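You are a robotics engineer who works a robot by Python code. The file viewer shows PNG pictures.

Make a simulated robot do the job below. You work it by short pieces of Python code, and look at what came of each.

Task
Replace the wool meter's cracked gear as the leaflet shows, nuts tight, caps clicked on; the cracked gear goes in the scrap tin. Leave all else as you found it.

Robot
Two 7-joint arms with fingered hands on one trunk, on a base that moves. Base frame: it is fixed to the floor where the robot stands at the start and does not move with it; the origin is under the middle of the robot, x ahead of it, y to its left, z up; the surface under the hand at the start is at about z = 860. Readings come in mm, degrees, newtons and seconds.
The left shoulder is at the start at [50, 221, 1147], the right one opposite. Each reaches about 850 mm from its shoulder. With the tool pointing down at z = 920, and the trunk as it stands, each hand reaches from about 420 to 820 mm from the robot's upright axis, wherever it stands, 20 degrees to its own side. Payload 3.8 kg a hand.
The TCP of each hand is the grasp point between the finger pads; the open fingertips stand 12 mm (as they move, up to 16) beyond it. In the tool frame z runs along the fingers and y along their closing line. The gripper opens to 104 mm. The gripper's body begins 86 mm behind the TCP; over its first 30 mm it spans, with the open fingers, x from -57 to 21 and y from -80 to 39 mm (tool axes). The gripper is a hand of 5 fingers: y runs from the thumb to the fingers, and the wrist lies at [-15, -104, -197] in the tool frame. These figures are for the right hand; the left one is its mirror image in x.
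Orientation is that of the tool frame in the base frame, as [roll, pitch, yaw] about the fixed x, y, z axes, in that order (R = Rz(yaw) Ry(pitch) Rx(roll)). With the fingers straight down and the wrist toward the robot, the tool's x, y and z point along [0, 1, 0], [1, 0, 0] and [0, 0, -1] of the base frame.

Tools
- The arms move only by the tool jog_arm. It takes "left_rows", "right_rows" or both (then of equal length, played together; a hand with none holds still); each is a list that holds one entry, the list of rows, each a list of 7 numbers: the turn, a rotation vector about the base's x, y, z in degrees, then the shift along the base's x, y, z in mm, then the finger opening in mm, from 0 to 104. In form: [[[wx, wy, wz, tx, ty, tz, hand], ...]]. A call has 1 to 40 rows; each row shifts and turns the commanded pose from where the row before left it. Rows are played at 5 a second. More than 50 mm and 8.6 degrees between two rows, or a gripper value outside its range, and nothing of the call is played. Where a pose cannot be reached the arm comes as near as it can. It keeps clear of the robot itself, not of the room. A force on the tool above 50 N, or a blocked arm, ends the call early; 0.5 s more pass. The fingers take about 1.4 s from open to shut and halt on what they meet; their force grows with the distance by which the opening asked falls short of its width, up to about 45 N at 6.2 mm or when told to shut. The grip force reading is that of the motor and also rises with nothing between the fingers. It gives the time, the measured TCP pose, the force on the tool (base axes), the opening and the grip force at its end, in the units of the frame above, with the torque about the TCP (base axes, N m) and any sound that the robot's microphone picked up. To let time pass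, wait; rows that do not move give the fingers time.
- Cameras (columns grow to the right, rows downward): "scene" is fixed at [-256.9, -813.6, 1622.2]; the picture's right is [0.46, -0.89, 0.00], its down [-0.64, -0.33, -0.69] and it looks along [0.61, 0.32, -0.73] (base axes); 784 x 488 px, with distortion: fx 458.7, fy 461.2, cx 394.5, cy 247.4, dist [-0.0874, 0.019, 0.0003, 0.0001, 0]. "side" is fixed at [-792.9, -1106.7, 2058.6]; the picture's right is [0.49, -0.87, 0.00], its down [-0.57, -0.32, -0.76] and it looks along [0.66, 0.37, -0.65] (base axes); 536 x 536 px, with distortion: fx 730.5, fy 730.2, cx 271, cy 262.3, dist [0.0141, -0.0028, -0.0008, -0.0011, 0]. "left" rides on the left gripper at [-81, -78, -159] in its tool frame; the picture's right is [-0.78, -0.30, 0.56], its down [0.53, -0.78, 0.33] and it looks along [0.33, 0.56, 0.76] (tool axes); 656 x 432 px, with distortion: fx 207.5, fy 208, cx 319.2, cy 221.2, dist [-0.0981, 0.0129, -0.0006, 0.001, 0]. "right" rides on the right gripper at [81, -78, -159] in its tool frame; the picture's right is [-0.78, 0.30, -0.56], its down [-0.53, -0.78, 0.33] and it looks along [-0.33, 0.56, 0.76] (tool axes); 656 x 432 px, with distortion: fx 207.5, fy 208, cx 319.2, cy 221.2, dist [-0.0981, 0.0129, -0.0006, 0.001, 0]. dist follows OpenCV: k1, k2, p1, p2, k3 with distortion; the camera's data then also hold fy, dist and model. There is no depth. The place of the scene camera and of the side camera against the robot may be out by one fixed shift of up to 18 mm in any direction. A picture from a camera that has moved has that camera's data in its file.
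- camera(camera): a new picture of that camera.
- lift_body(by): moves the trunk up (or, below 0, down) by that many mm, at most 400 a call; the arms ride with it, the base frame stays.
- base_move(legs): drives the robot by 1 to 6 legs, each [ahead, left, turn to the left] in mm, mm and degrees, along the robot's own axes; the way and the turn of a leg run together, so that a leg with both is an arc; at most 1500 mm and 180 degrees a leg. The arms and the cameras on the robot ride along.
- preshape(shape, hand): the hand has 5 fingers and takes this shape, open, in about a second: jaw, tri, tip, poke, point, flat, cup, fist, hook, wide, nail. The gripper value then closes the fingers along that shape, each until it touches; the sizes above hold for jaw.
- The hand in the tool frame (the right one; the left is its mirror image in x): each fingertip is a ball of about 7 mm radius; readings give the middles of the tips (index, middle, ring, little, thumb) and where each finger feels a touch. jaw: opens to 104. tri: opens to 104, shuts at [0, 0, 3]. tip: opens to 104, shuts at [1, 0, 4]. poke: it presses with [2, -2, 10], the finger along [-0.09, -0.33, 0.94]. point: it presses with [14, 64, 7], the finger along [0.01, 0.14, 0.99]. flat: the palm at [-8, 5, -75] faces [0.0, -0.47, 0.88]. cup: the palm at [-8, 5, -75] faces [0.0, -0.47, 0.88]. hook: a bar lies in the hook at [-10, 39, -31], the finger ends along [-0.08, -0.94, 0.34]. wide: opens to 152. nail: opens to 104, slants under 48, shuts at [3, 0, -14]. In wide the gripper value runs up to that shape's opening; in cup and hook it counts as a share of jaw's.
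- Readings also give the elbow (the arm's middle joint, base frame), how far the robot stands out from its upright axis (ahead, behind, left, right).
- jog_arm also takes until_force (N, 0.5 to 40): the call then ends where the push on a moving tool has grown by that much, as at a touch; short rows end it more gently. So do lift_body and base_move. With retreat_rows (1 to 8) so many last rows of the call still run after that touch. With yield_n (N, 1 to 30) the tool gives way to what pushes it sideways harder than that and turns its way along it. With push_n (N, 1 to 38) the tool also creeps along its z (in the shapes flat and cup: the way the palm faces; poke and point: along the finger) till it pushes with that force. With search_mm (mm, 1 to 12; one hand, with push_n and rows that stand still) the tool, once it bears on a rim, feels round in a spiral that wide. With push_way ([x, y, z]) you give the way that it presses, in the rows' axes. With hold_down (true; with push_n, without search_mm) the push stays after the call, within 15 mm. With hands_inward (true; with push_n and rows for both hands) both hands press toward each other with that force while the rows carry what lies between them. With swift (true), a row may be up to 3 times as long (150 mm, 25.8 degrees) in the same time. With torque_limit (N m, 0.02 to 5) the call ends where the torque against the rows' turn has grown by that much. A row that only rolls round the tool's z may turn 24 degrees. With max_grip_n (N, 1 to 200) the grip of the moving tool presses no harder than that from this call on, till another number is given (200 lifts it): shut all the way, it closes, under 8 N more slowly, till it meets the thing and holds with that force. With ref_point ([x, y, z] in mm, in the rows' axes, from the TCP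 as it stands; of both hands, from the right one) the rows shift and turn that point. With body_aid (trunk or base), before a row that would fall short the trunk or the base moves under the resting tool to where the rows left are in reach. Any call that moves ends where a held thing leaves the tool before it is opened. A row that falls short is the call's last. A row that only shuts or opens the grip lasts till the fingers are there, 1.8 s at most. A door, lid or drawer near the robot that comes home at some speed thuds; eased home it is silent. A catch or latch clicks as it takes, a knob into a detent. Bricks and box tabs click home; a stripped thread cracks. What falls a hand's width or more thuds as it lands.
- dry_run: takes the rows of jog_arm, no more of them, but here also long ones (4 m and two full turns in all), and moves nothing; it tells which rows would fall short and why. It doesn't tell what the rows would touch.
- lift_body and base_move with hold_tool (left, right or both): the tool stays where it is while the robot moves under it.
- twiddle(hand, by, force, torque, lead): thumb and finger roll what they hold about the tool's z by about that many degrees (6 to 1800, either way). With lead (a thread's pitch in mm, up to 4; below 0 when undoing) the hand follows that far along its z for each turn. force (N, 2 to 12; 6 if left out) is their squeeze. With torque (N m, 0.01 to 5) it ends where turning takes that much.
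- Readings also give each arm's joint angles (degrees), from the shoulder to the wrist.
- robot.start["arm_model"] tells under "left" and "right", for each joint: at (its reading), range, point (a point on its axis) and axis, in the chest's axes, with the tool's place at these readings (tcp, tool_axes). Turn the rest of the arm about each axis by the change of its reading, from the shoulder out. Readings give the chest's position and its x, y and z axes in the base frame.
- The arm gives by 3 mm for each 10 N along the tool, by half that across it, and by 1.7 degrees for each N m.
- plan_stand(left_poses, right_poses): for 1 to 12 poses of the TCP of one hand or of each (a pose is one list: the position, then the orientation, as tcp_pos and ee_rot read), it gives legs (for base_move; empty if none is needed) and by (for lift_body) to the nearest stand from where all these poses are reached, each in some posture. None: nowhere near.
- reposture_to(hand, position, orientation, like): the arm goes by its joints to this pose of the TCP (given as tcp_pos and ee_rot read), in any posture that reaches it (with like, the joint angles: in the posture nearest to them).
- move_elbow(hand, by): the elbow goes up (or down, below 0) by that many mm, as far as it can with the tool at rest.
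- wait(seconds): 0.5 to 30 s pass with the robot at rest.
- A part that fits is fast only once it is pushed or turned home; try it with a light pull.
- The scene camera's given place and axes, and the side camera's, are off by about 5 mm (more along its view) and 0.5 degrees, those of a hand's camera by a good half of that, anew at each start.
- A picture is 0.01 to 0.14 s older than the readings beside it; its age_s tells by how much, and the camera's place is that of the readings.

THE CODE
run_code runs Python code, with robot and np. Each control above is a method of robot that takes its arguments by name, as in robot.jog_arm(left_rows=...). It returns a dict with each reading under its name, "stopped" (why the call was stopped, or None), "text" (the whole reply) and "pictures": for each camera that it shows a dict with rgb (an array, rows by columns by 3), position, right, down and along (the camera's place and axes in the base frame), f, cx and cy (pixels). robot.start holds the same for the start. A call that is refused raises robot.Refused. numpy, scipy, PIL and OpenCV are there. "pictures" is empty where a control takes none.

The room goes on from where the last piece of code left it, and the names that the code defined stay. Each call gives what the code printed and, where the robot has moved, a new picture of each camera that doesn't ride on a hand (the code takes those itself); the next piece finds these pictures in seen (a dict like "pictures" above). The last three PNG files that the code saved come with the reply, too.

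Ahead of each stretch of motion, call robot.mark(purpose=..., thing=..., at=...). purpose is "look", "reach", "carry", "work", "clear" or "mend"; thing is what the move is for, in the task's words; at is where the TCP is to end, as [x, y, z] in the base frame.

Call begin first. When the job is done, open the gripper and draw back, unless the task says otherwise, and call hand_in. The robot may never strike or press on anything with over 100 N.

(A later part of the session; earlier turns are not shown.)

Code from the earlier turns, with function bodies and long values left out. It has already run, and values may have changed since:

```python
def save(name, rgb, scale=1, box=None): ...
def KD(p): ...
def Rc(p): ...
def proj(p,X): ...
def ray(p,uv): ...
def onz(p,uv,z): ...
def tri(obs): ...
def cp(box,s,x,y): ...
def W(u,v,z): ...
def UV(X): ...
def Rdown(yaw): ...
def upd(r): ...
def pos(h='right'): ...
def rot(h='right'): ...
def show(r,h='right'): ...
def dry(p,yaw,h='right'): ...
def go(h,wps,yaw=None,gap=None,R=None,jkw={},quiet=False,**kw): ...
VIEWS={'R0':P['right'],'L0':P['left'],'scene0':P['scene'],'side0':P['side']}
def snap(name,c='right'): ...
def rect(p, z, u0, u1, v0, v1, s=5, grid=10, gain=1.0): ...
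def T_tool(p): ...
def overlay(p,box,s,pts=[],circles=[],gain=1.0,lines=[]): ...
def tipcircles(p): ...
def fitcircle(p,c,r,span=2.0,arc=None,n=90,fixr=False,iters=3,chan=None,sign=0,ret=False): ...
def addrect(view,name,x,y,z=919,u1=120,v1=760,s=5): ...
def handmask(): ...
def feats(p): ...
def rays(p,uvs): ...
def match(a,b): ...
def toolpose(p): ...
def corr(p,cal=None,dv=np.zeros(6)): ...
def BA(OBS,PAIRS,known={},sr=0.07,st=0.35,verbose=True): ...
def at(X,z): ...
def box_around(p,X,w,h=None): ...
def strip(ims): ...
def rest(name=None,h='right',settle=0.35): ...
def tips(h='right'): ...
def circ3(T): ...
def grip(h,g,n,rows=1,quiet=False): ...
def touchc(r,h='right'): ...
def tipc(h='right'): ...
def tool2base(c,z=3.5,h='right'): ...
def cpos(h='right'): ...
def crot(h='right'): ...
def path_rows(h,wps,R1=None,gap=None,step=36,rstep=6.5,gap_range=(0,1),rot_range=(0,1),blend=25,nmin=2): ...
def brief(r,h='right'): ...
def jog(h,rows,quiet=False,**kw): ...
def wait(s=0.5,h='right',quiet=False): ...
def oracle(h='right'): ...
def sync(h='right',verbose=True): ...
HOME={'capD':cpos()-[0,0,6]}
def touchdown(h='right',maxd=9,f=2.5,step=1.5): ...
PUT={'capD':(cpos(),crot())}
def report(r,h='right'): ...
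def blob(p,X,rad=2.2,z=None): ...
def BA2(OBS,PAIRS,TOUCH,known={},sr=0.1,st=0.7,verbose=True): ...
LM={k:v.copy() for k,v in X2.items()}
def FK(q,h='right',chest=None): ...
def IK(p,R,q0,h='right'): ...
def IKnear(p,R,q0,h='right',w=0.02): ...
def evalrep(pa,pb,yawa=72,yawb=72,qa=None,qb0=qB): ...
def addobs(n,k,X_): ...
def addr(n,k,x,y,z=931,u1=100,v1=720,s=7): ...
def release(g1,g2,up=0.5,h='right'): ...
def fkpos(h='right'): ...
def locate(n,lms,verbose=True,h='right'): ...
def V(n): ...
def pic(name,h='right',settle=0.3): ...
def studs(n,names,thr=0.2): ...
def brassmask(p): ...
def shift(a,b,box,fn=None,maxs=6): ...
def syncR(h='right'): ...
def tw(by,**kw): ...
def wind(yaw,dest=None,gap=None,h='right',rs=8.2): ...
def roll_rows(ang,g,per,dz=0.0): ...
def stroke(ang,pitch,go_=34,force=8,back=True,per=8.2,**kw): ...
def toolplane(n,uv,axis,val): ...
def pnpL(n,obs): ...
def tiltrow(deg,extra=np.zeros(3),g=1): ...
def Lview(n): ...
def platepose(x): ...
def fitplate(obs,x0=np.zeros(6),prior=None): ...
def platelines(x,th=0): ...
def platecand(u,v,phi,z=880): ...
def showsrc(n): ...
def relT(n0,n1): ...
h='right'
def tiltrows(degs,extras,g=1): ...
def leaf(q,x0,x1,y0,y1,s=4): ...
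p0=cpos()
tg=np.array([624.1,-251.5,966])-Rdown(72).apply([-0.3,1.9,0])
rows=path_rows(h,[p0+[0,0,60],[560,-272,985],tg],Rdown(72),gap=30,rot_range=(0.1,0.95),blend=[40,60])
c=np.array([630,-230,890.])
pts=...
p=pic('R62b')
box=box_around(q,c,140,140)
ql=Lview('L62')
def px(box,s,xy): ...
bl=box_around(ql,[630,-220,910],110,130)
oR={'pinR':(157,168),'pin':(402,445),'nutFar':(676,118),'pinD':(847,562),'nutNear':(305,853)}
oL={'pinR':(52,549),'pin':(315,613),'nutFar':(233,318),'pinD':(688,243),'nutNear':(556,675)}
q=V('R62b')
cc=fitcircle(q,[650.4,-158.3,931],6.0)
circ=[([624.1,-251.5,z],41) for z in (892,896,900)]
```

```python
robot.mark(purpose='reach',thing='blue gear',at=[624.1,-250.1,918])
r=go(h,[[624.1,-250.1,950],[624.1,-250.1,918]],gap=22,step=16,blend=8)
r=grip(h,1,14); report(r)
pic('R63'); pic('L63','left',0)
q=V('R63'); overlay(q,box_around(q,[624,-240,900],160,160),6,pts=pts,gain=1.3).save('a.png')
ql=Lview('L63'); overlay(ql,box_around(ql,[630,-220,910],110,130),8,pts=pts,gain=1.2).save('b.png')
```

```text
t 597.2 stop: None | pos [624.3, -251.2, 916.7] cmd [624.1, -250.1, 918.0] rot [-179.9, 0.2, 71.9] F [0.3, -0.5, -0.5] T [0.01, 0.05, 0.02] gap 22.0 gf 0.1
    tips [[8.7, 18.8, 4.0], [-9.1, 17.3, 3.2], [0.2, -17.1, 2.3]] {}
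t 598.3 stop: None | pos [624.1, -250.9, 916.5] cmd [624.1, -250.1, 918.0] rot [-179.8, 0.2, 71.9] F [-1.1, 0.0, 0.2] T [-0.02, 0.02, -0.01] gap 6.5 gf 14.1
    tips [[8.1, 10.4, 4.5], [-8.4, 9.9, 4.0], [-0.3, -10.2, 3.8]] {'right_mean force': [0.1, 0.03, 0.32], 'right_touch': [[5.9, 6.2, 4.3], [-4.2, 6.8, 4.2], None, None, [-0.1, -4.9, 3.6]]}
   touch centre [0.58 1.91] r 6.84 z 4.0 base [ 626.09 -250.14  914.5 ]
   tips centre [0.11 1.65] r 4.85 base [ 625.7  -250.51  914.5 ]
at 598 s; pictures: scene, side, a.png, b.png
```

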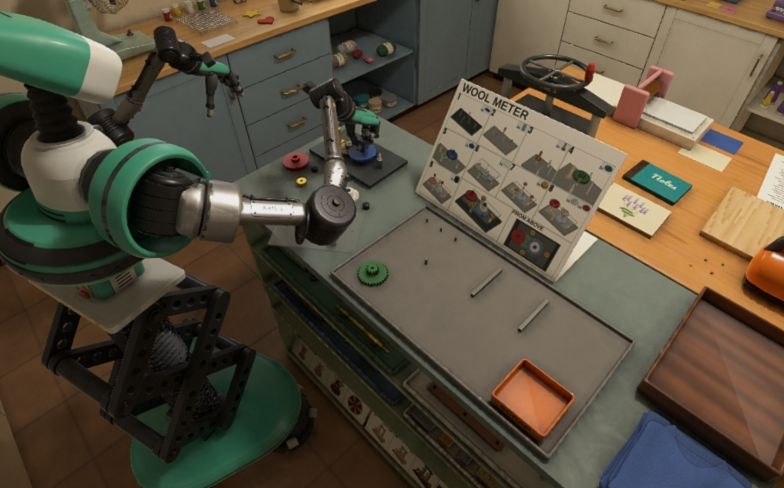

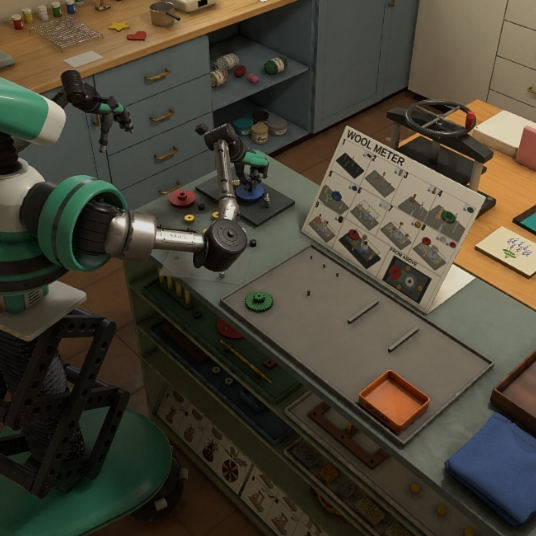

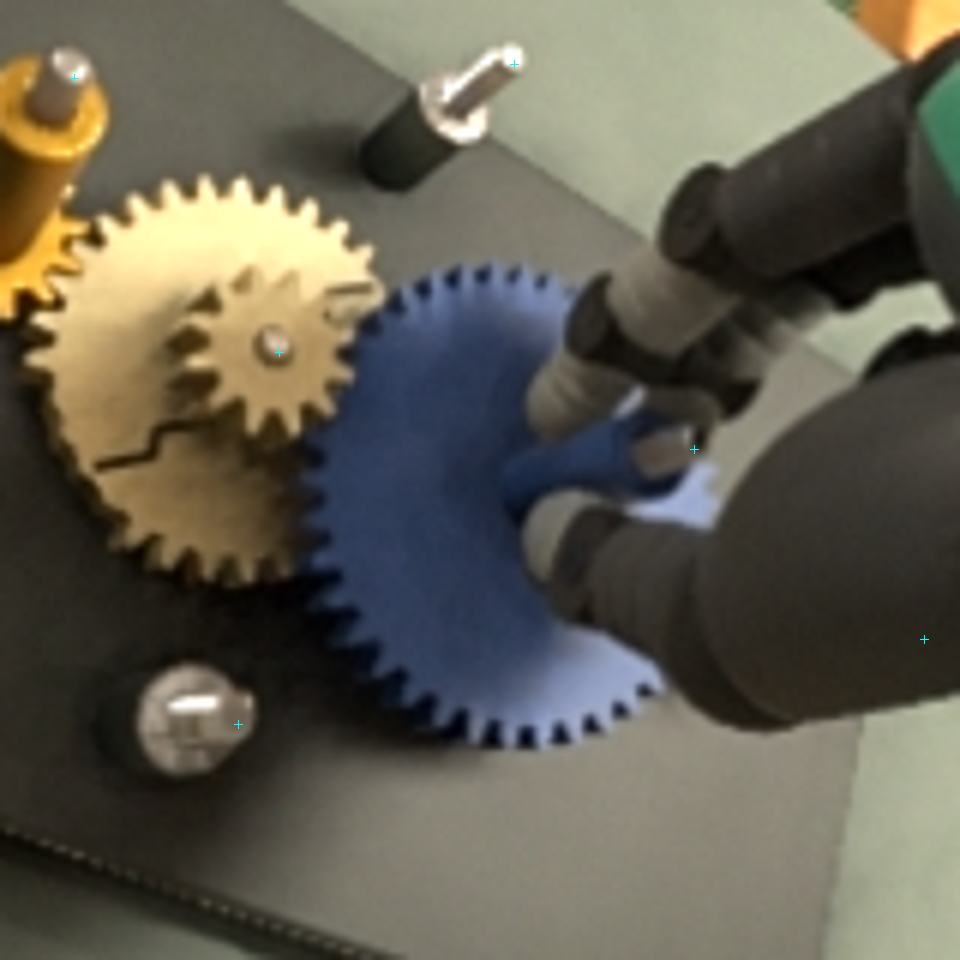

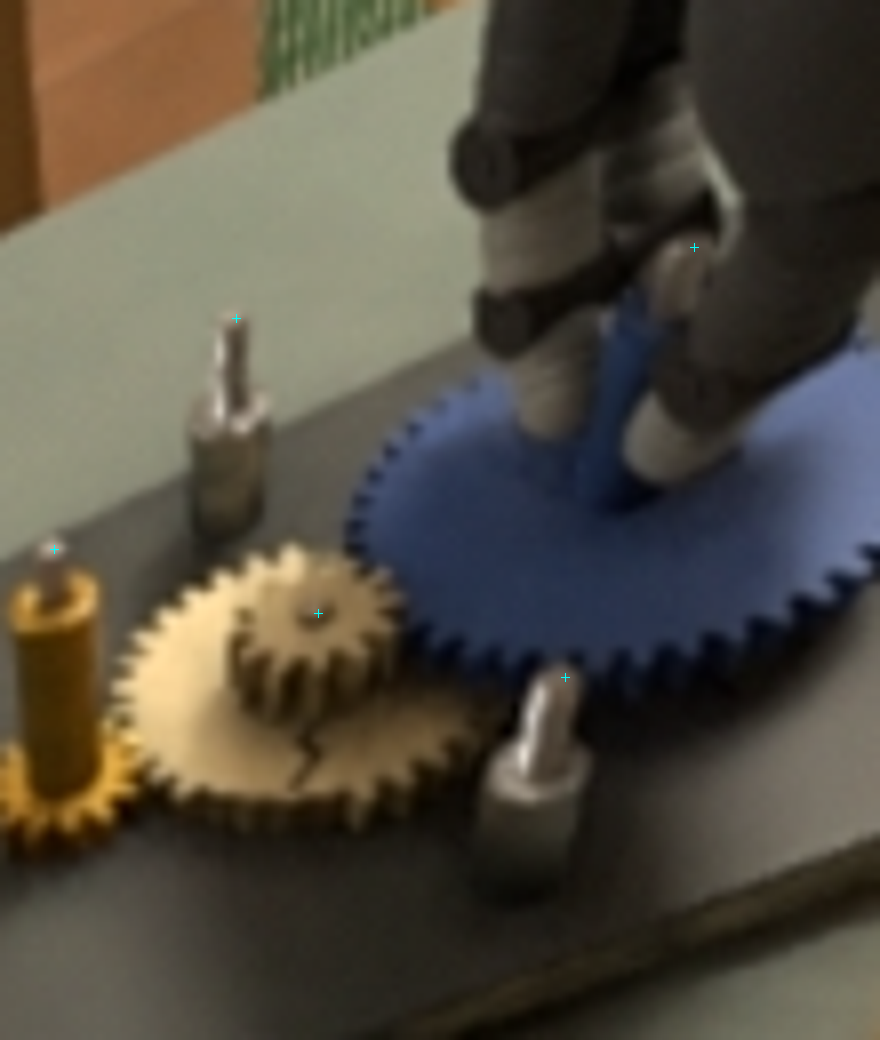

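```python
HOME['blue']=(cpos().copy(),crot())
robot.mark(purpose='carry',thing='blue gear',at=list(W(-215,625,900)))
r=jog(h,[[0,0,0,0,0,d,1] for d in (2,4,5,5,5,5,5,5,5,5,5,5,5,5,5,4)],until_force=6)
report(r)
pic('R64'); pic('L64','left',0)
q=V('R64'); overlay(q,box_around(q,[624,-240,950],160,160),6,pts=pts,gain=1.3).save('a.png')
ql=Lview('L64'); overlay(ql,box_around(ql,[625,-240,935],120,150),7,pts=pts,gain=1.4).save('b.png')
```

```text
t 602.0 stop: None | pos [623.7, -249.9, 991.8] cmd [624.1, -250.1, 993.0] rot [-179.9, 0.2, 71.9] F [-0.7, -0.2, -0.2] T [0.03, 0.02, -0.02] gap 5.4 gf 14.0
    tips [[8.1, 10.4, 4.5], [-10.2, 8.9, 2.8], [0.4, -8.6, 3.2]] {'right_touch': [[6.1, 5.6, 4.3], [-5.9, 5.7, 4.0], None, None, [-0.3, -3.7, 2.7]]}
   touch centre [0.08 2.89] r 6.6 z 3.7 base [ 626.87 -250.92  989.5 ]
   tips centre [-0.49  2.82] r 4.46 base [ 626.63 -251.44  989.5 ]
at 602 s; pictures: scene, side, a.png, b.png
```

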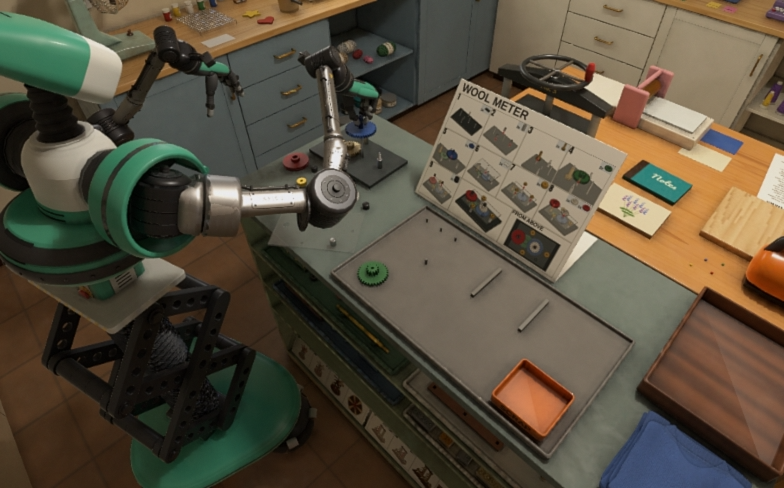

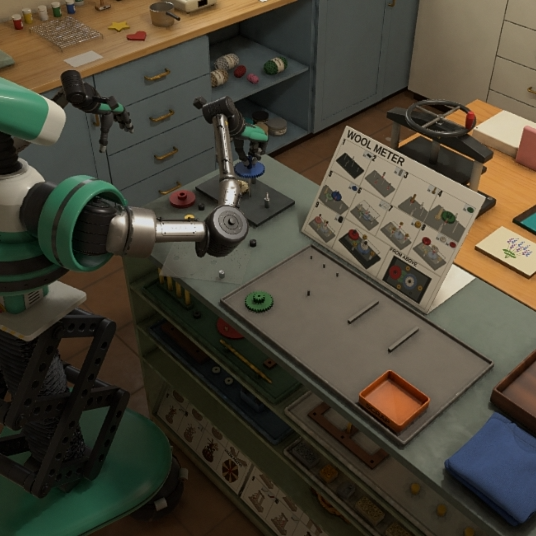

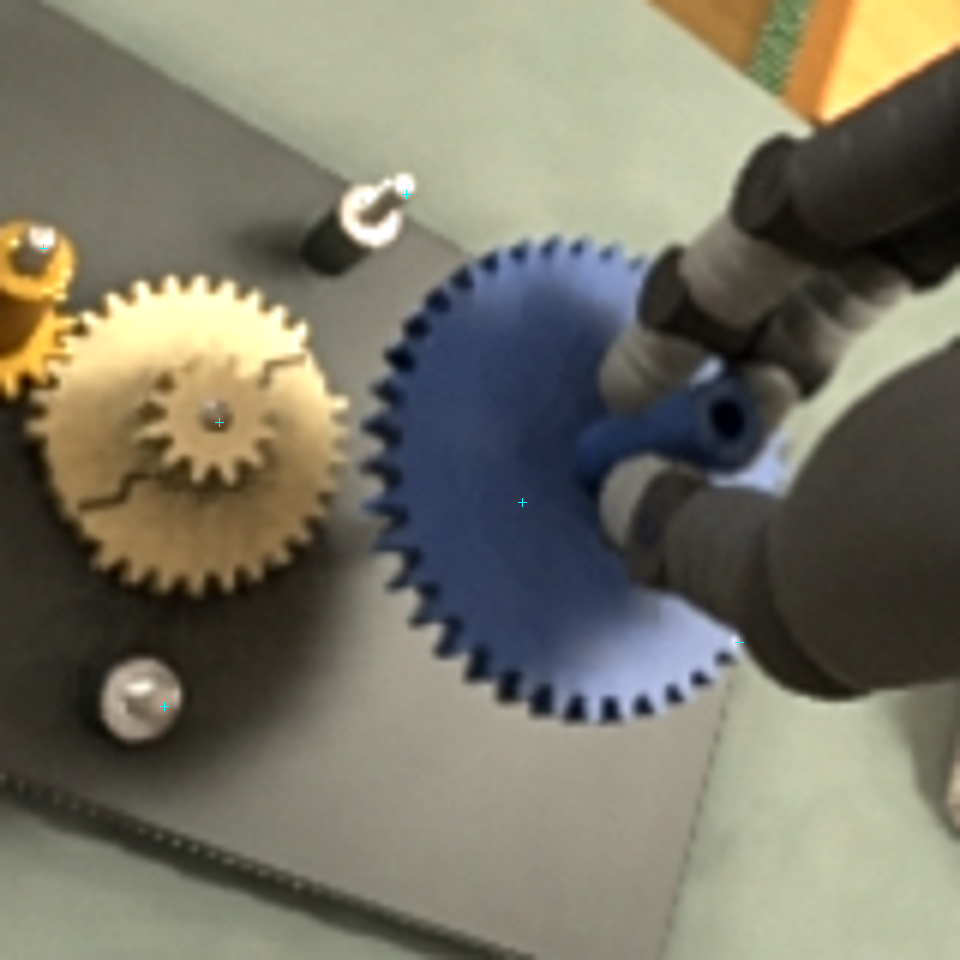

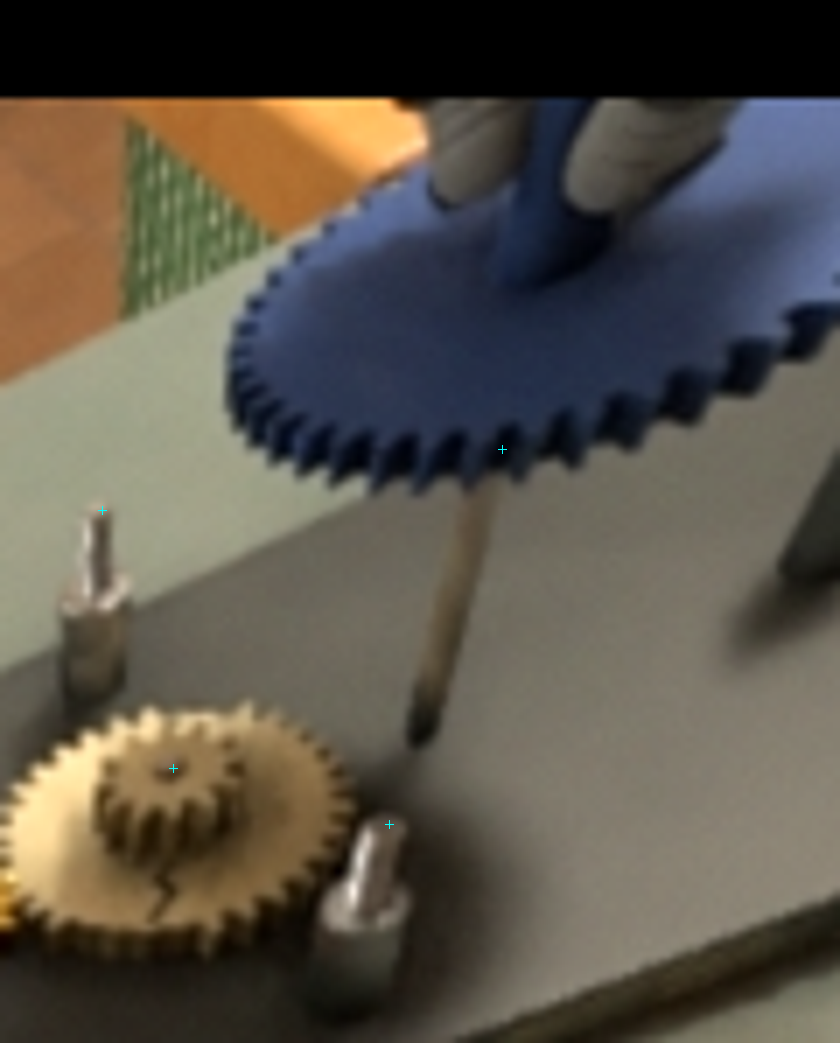

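```python
b=(250,210,370,330)
strip([overlay(VIEWS['R63'],b,6,gain=1.5),overlay(VIEWS['R64'],b,6,gain=1.5)]).save('a.png')
for nm,bx in {'discL':(283,245,300,290),'discB':(305,290,335,305),'disctop':(298,226,322,238)}.items(): pass
q63=V('R63'); b63=box_around(q63,[624,-240,900],160,160); print(b63)
tt=locate('R63',[(LM['pinR'],px(b63,6,(70,66))),(LM['pin'],px(b63,6,(274,343))),(LM['nutFar'],px(b63,6,(513,57))),(LM['pinD'],px(b63,6,(688,440)))])
q64=V('R64'); b64=box_around(q64,[624,-240,950],160,160)
tt=locate('R64',[(LM['pinR'],px(b64,6,(41,238))),(LM['pin'],px(b64,6,(214,411))),(LM['nutFar'],px(b64,6,(404,185)))])
q63=V('R63'); q64=V('R64')
circ=lambda dz,d=(0,0):[([624.1+d[0],-251.5+d[1],897+dz],41.7),([624.1+d[0],-251.5+d[1],897+dz],37.5),([624.1+d[0],-251.5+d[1],931+dz],6.5)]
strip([overlay(q63,b,6,gain=1.5,circles=circ(0)),overlay(q64,b,6,gain=1.5,circles=circ(75))]).save('b.png')
```

```text
(219, 181, 379, 341)
R63 true tcp [ 622.3  -250.47  917.64] cmd [ 624.1 -250.1  918. ] err [-1.8  -0.37 -0.36] res [[-0.2, 0.0], [0.2, 0.1], [-0.3, -0.1], [0.3, 0.1]]
R64 true tcp [ 622.73 -250.49  992.77] cmd [ 624.1 -250.1  993. ] err [-1.37 -0.39 -0.23] res [[-0.2, -0.0], [0.4, 0.4], [-0.0, 0.0]]
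at 602 s; pictures: a.png, b.png
```

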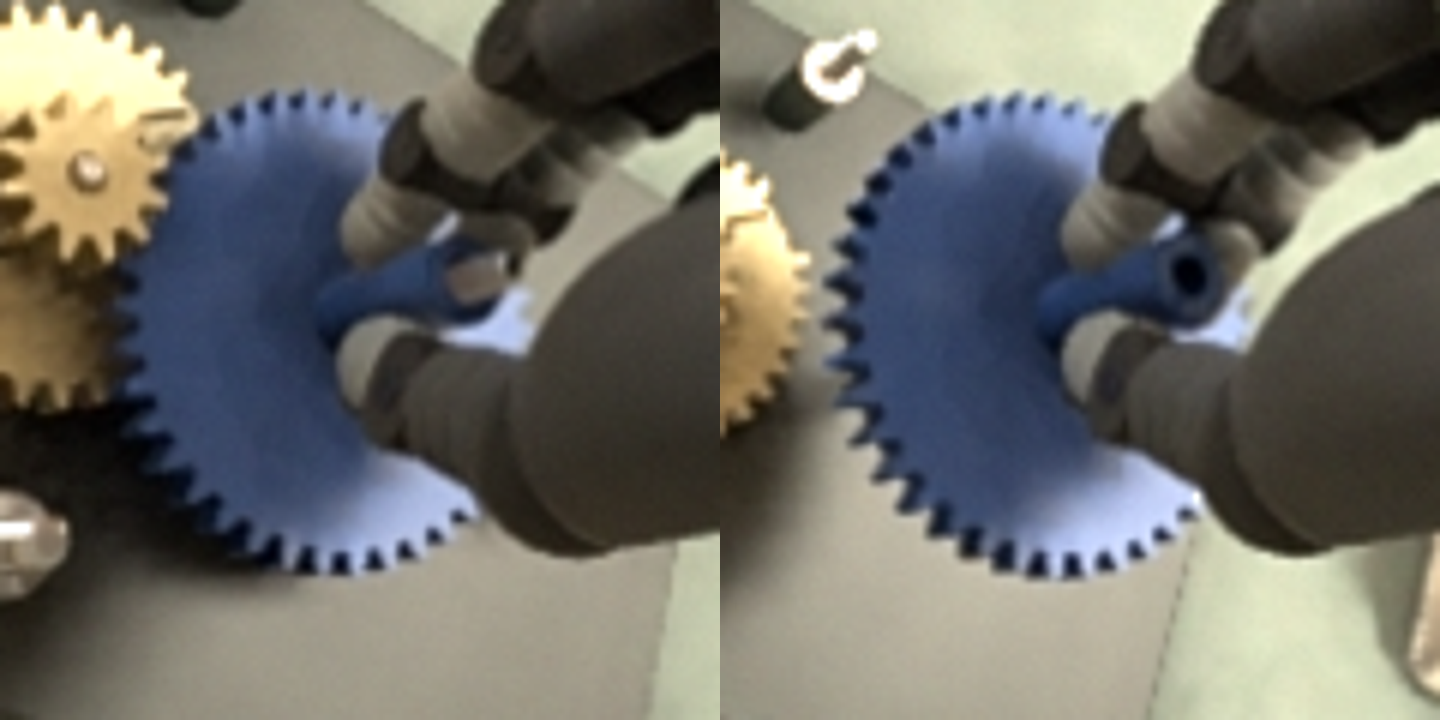

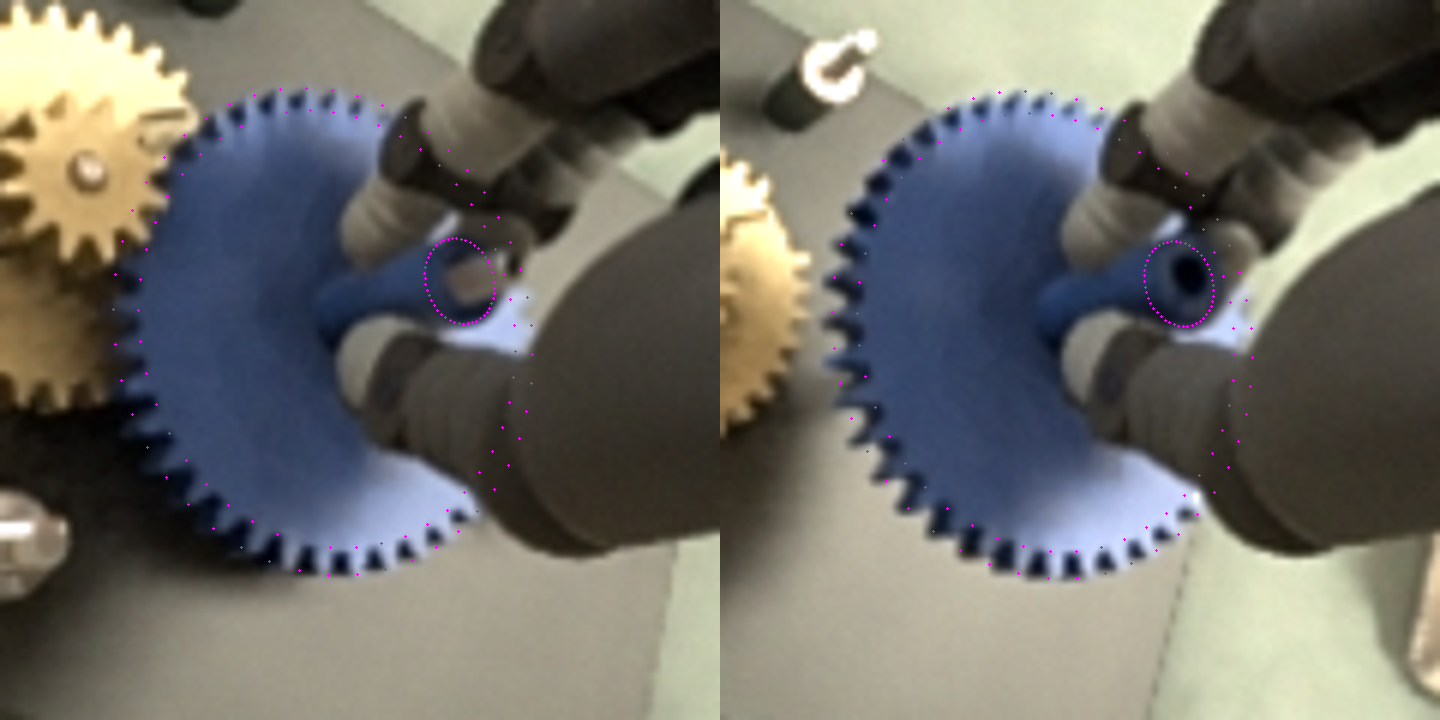

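```python
PB=W(-215,622,0)
p0=cpos()
rows=path_rows(h,[p0+[0,0,10],at(PB,1003),at(PB,914)],None,blend=[7,45],step=30)
print(robot.dry_run(right_rows=[rows])['text'])
r=jog(h,rows)
r=touchdown(maxd=9,f=2.0,step=1.5)
report(r)
pic('R65')
overlay(VIEWS['R65'],(230,190,400,360),5,gain=1.3).save('a.png')
```

```text
every row is in reach
right fingertips at the last pose, as now bent (base frame): [[537.0, -392.0, 909.0], [530.0, -409.0, 910.0], [514.0, -419.0, 979.0], [509.0, -430.0, 985.0], [516.0, -394.0, 910.0]]
t 605.0 stop: None | pos [525.5, -397.9, 912.3] cmd [525.1, -396.7, 914.0] rot [-179.8, 0.2, 71.9] F [-0.1, 0.5, -0.7] T [0.0, -0.01, 0.02] gap 5.5 gf 14.3
    tips [[8.0, 9.2, 4.3], [-10.2, 8.9, 2.8], [0.3, -8.3, 1.9]] {'right_touch': [[6.3, 5.5, 4.3], [-6.3, 5.8, 3.6], None, None, [-1.1, -3.9, 2.9]]}
t 606.7 stop: None | pos [524.6, -396.2, 904.1] cmd [525.1, -396.7, 905.0] rot [-179.9, 0.2, 71.9] F [0.3, -1.1, -0.3] T [-0.01, 0.01, -0.04] gap 5.5 gf 13.9
    tips [[8.0, 9.2, 4.3], [-10.2, 8.9, 2.8], [0.3, -8.3, 1.9]] {'right_touch': [[5.9, 5.7, 3.4], [-5.5, 6.0, 4.1], None, None, [-1.6, -3.8, 3.0]]}
sync [-0.34  0.05 -0.74] -> [ 524.78 -396.64  904.26]
   touch centre [0.11 2.56] r 6.58 z 3.5 base [ 527.25 -397.32  900.76]
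   tips centre [-1.    2.71] r 4.09 base [ 527.05 -398.43  900.76]
at 607 s; pictures: scene, side, a.png
```

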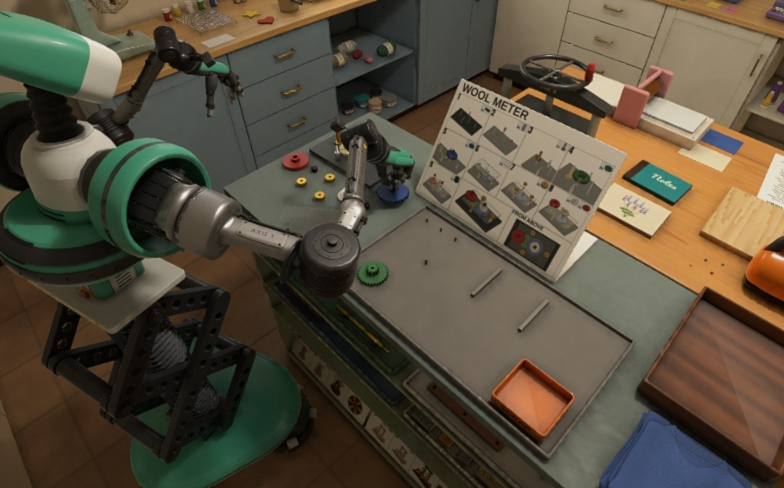

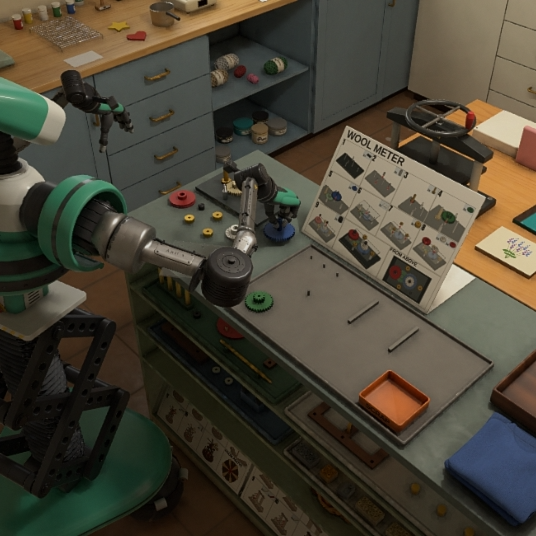

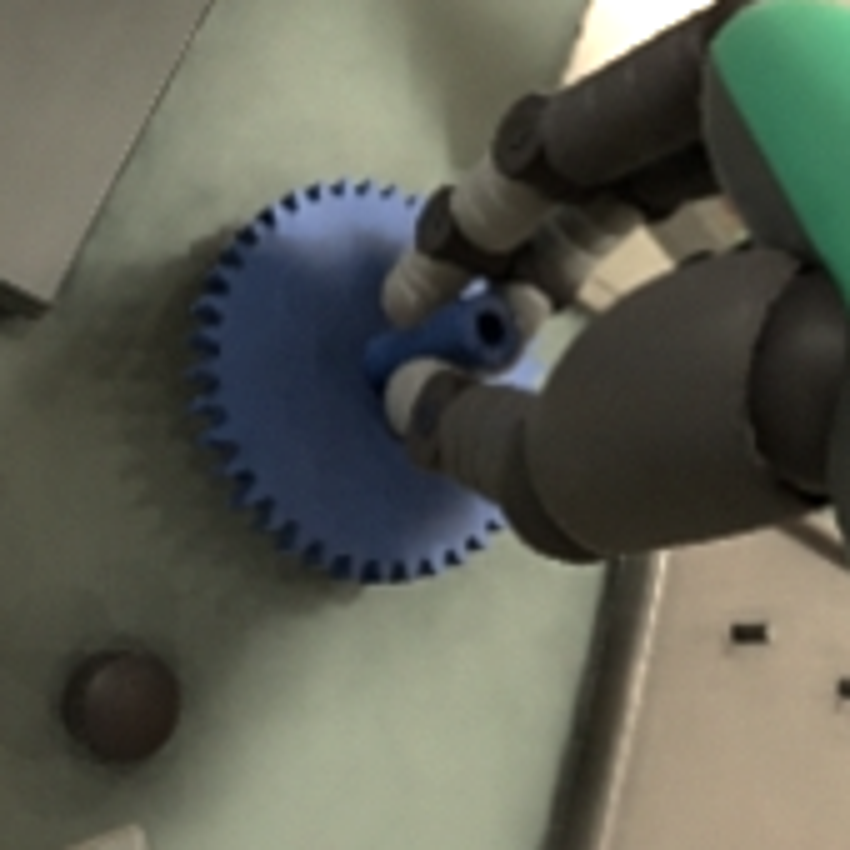

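```python
ql=Lview('L64'); bl=box_around(ql,[625,-240,935],120,150)
def onaxis(q,uv,xy):
    zs=np.arange(840,1000,0.1); d=np.linalg.norm(proj(q,np.c_[np.full(len(zs),xy[0]),np.full(len(zs),xy[1]),zs])-uv,axis=1); return round(zs[d.argmin()],1),round(d.min(),2)
print('pin foot',onaxis(ql,px(bl,7,(421,737)),(624.1,-251.5)))
r=touchdown(maxd=18,f=2.0,step=1.5)
report(r)
pic('R66')
overlay(VIEWS['R66'],(230,190,400,360),5,gain=1.3).save('a.png')
```

```text
pin foot (np.float64(878.0), np.float64(0.53))
t 607.9 stop: stopped in row 4 (right hand): the force on the tool changed by as much as was asked; the commanded pose now lies on the row's line, as far along as the tool got | pos [524.4, -396.7, 902.4] cmd [524.8, -396.6, 886.3] rot [-179.9, 0.2, 71.9] F [-0.2, 0.1, 0.5] T [0.02, -0.02, 0.0] gap 5.5 gf 13.6
    tips [[8.0, 9.2, 4.3], [-10.2, 8.9, 2.8], [0.3, -8.3, 1.9]] {'right_touch': [[5.8, 5.5, 4.2], [-5.8, 6.2, 3.9], None, None, [-0.8, -3.5, 2.8]], 'stopped in row 4 (right hand)': "the force on the tool changed by as much as was asked; the commanded pose now lies on the row's line, as far along as the tool got"}
sync [ 0.    0.   16.55] -> [ 524.78 -396.64  902.81]
   touch centre [-0.17  2.96] r 6.49 z 3.6 base [ 527.54 -397.72  899.31]
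   tips centre [-1.    2.71] r 4.09 base [ 527.05 -398.43  899.31]
at 608 s; pictures: scene, side, a.png
```

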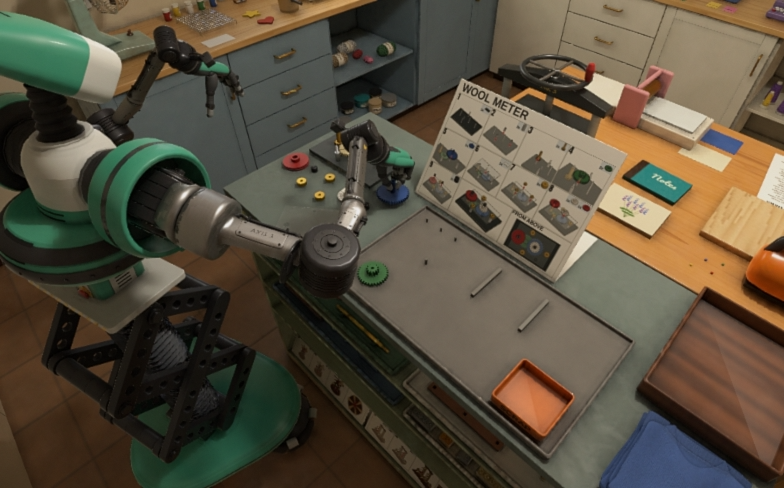

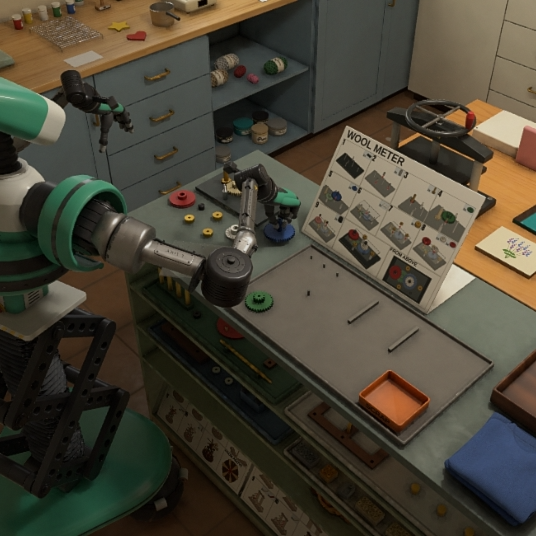

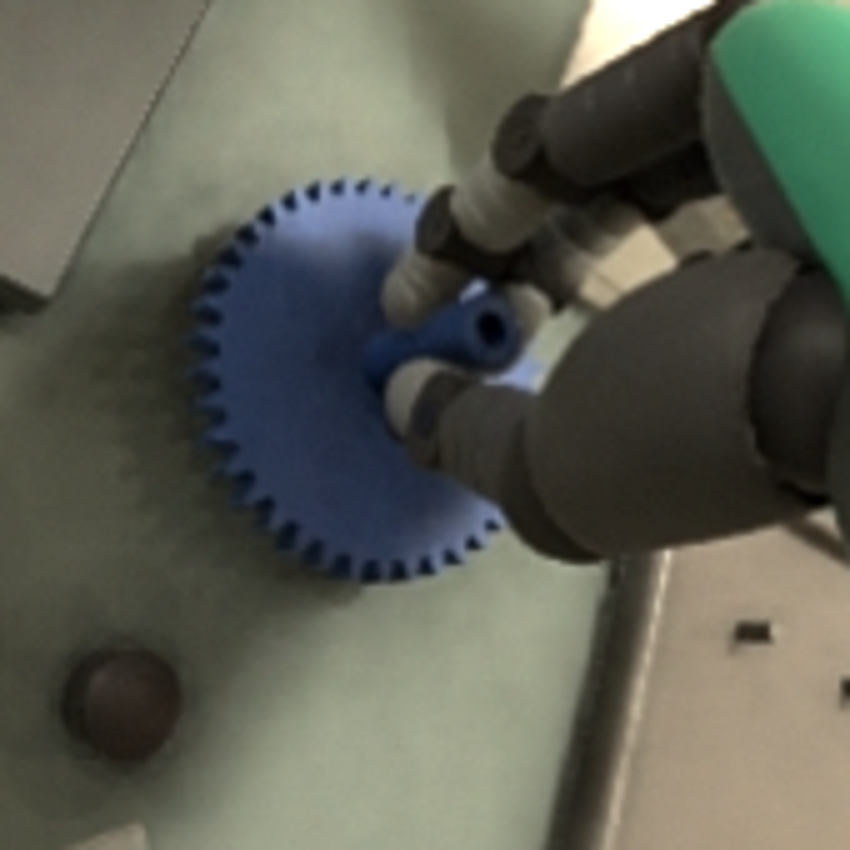

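```python
PUT['blue']=(cpos().copy(),crot())
robot.mark(purpose='clear',thing='blue gear',at=list(cpos()+[0,0,40]))
r=jog(h,[[0,0,0,0,0,0.0,6.5],[0,0,0,0,0,0.0,10],[0,0,0,0,0,0.2,16],[0,0,0,0,0,1.0,26]])
pic('R67',settle=0.2)
overlay(VIEWS['R67'],(230,190,400,360),5,gain=1.3).save('a.png')
```

```text
t 609.6 stop: None | pos [526.4, -395.9, 904.2] cmd [524.8, -396.6, 904.0] rot [-179.9, 0.2, 71.9] F [0.5, -0.6, -0.4] T [0.02, 0.02, -0.01] gap 26.7 gf 0.0
    tips [[8.9, 20.1, 3.8], [-8.9, 20.1, 2.6], [0.5, -20.6, 3.6]] {}
at 610 s; pictures: scene, side, a.png
```

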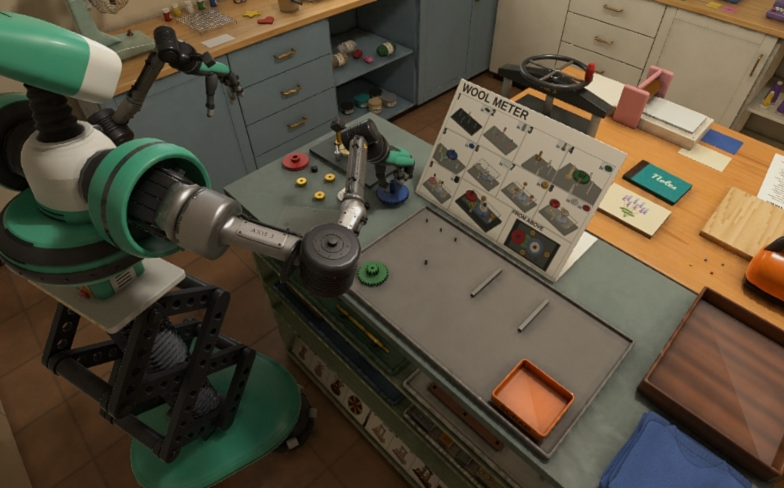

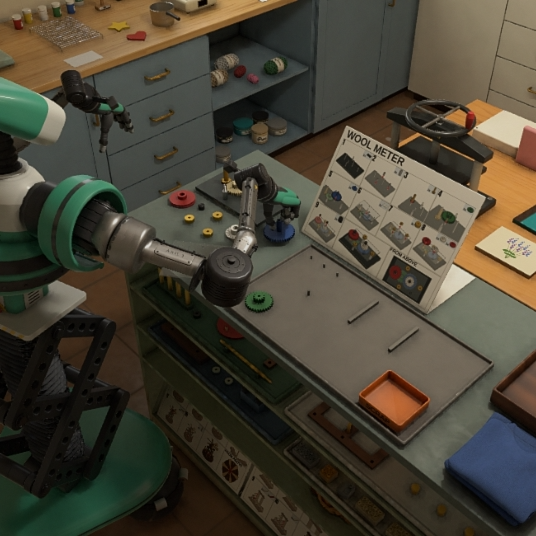

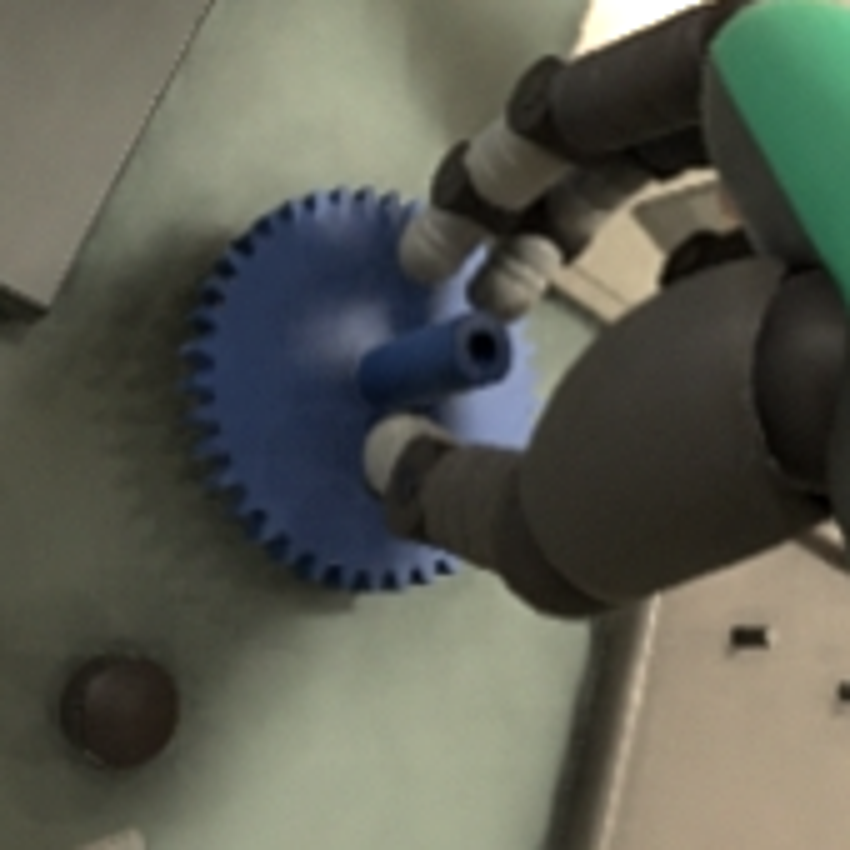

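```python
G=LM['pin'].copy()
tg=at(G,958)-Rdown(105).apply([-0.3,1.0,0])+[1.5,0.4,0]
robot.mark(purpose='reach',thing='cracked gear',at=list(at(tg,899)))
p0=cpos()
rows=path_rows(h,[p0+[0,0,70],at(tg,975),tg],Rdown(105),gap=42,rot_range=(0.2,0.9),gap_range=(0.2,0.8),blend=[38,15])
print(robot.dry_run(right_rows=[rows])['text'])
r=jog(h,rows)
pic('R68'); pic('L68','left',0)
q=V('R68'); b68=box_around(q,at(G,900),150,150); print(b68)
overlay(q,b68,7,pts=pts,gain=1.2).save('a.png')
ql=Lview('L68'); overlay(ql,box_around(ql,[635,-205,925],120,150),7,pts=pts,gain=1.2).save('b.png')
```

```text
every row is in reach
right fingertips at the last pose, as now bent (base frame): [[655.0, -188.0, 954.0], [660.0, -205.0, 955.0], [638.0, -227.0, 1015.0], [640.0, -238.0, 1021.0], [618.0, -207.0, 955.0]]
t 612.6 stop: None | pos [638.0, -203.0, 956.3] cmd [638.6, -201.4, 958.0] rot [179.9, 0.5, 105.1] F [0.6, 1.2, -0.6] T [0.02, -0.01, -0.04] gap 39.7 gf 0.2
    tips [[8.6, 27.4, 3.6], [-9.3, 27.7, 4.4], [-0.8, -29.0, 2.9]] {}
(214, 196, 364, 346)
at 613 s; pictures: scene, side, a.png, b.png
```

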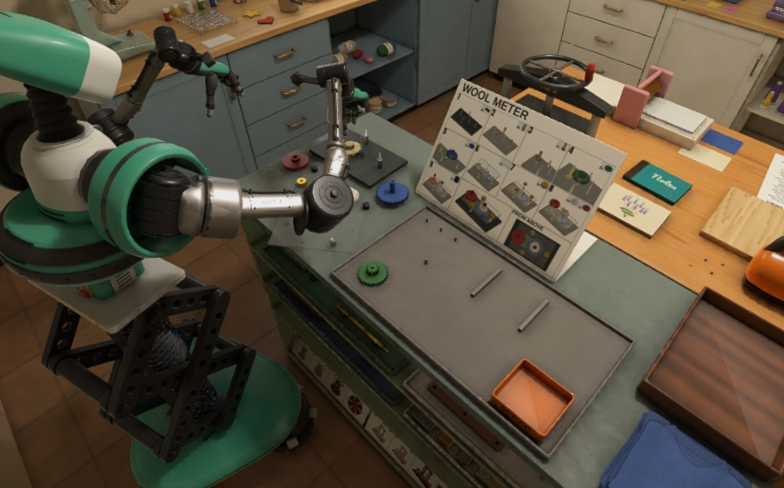

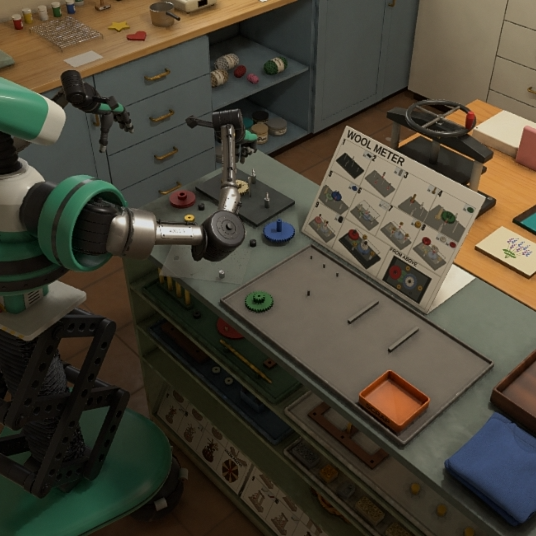

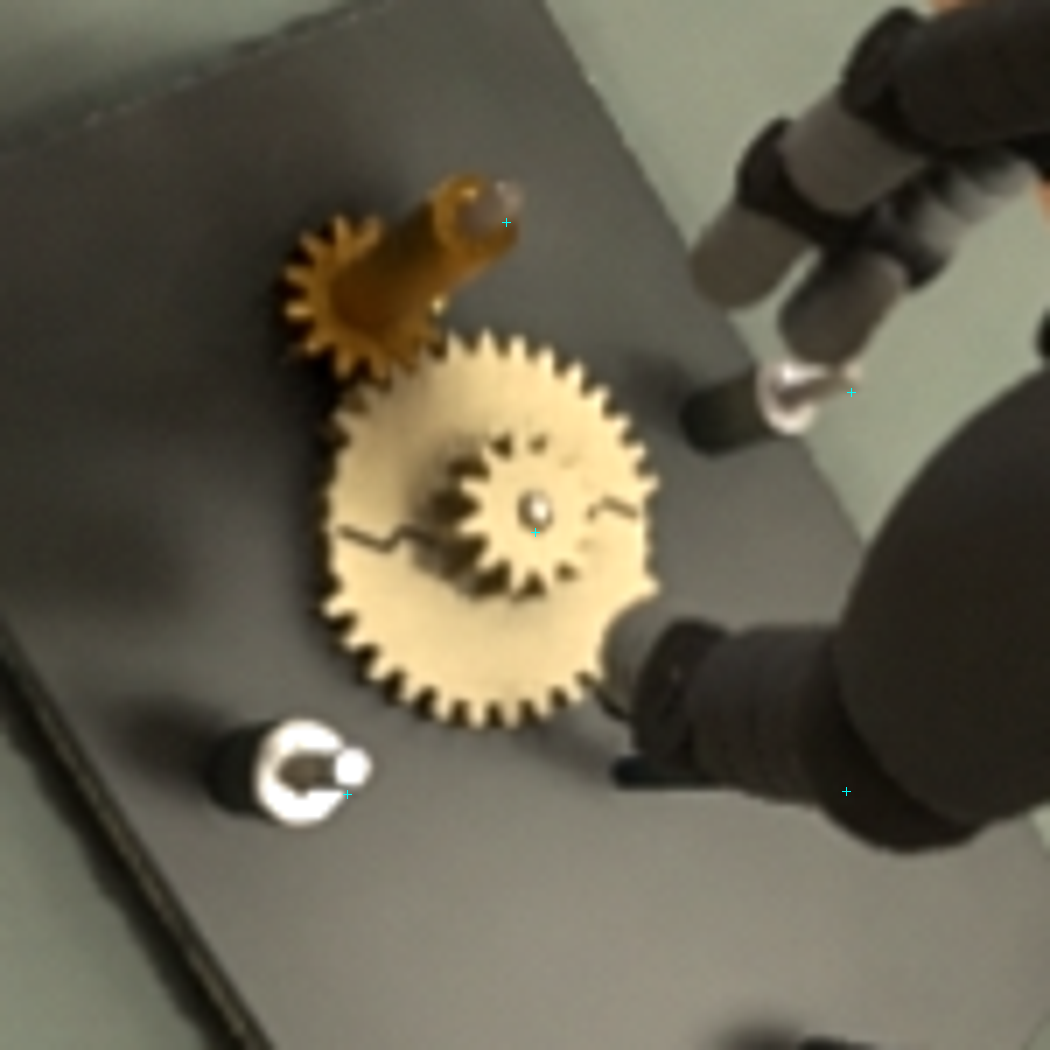

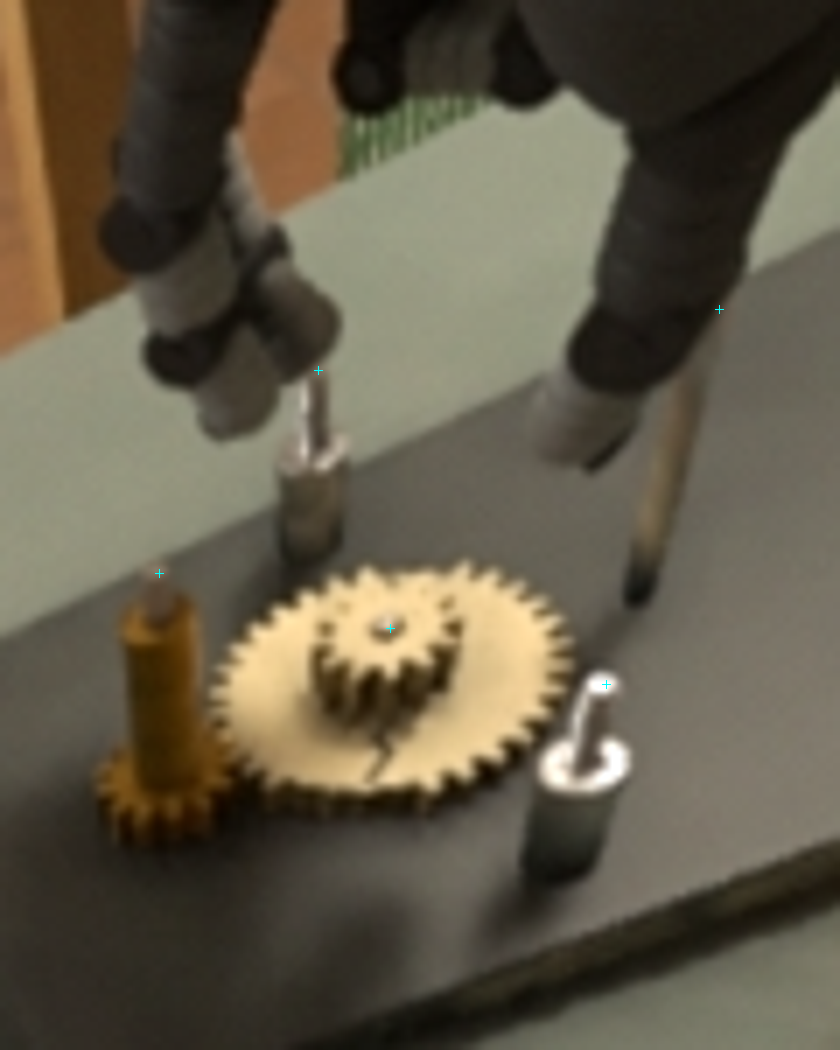

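```python
tt=locate('R68',[(LM['pinR'],px(b68,7,(505,200))),(LM['pin'],px(b68,7,(537,509))),(LM['nutFar'],px(b68,7,(853,378))),(LM['nutNear'],px(b68,7,(352,767)))])
q=V('R68')
print(fitcircle(q,at(LM['nutNear'],902.5),6.5))
circ=[(at(G,884),34),(at(G,884),29.5),(at(G,900),14),(at(G,900),9.5),(at(LM['pinR'],884),15)]
overlay(q,b68,7,pts=pts,circles=circ,gain=1.0).save('a.png')
overlay(ql,box_around(ql,[640,-195,890],90,70),11,circles=circ+[(at(G,876),34),(at(G,884),14)],gain=1.0).save('b.png')
```

```text
R68 true tcp [ 636.86 -201.97  957.66] cmd [ 638.56 -201.42  958.  ] err [-1.69 -0.55 -0.34] res [[0.3, -0.1], [-0.0, 0.5], [-0.1, -0.7], [-0.5, 0.2]]
(array([ 582.83, -196.84,  902.5 ]), np.float64(6.774573778415176), 0.8444444444444444)
at 613 s; pictures: a.png, b.png
```

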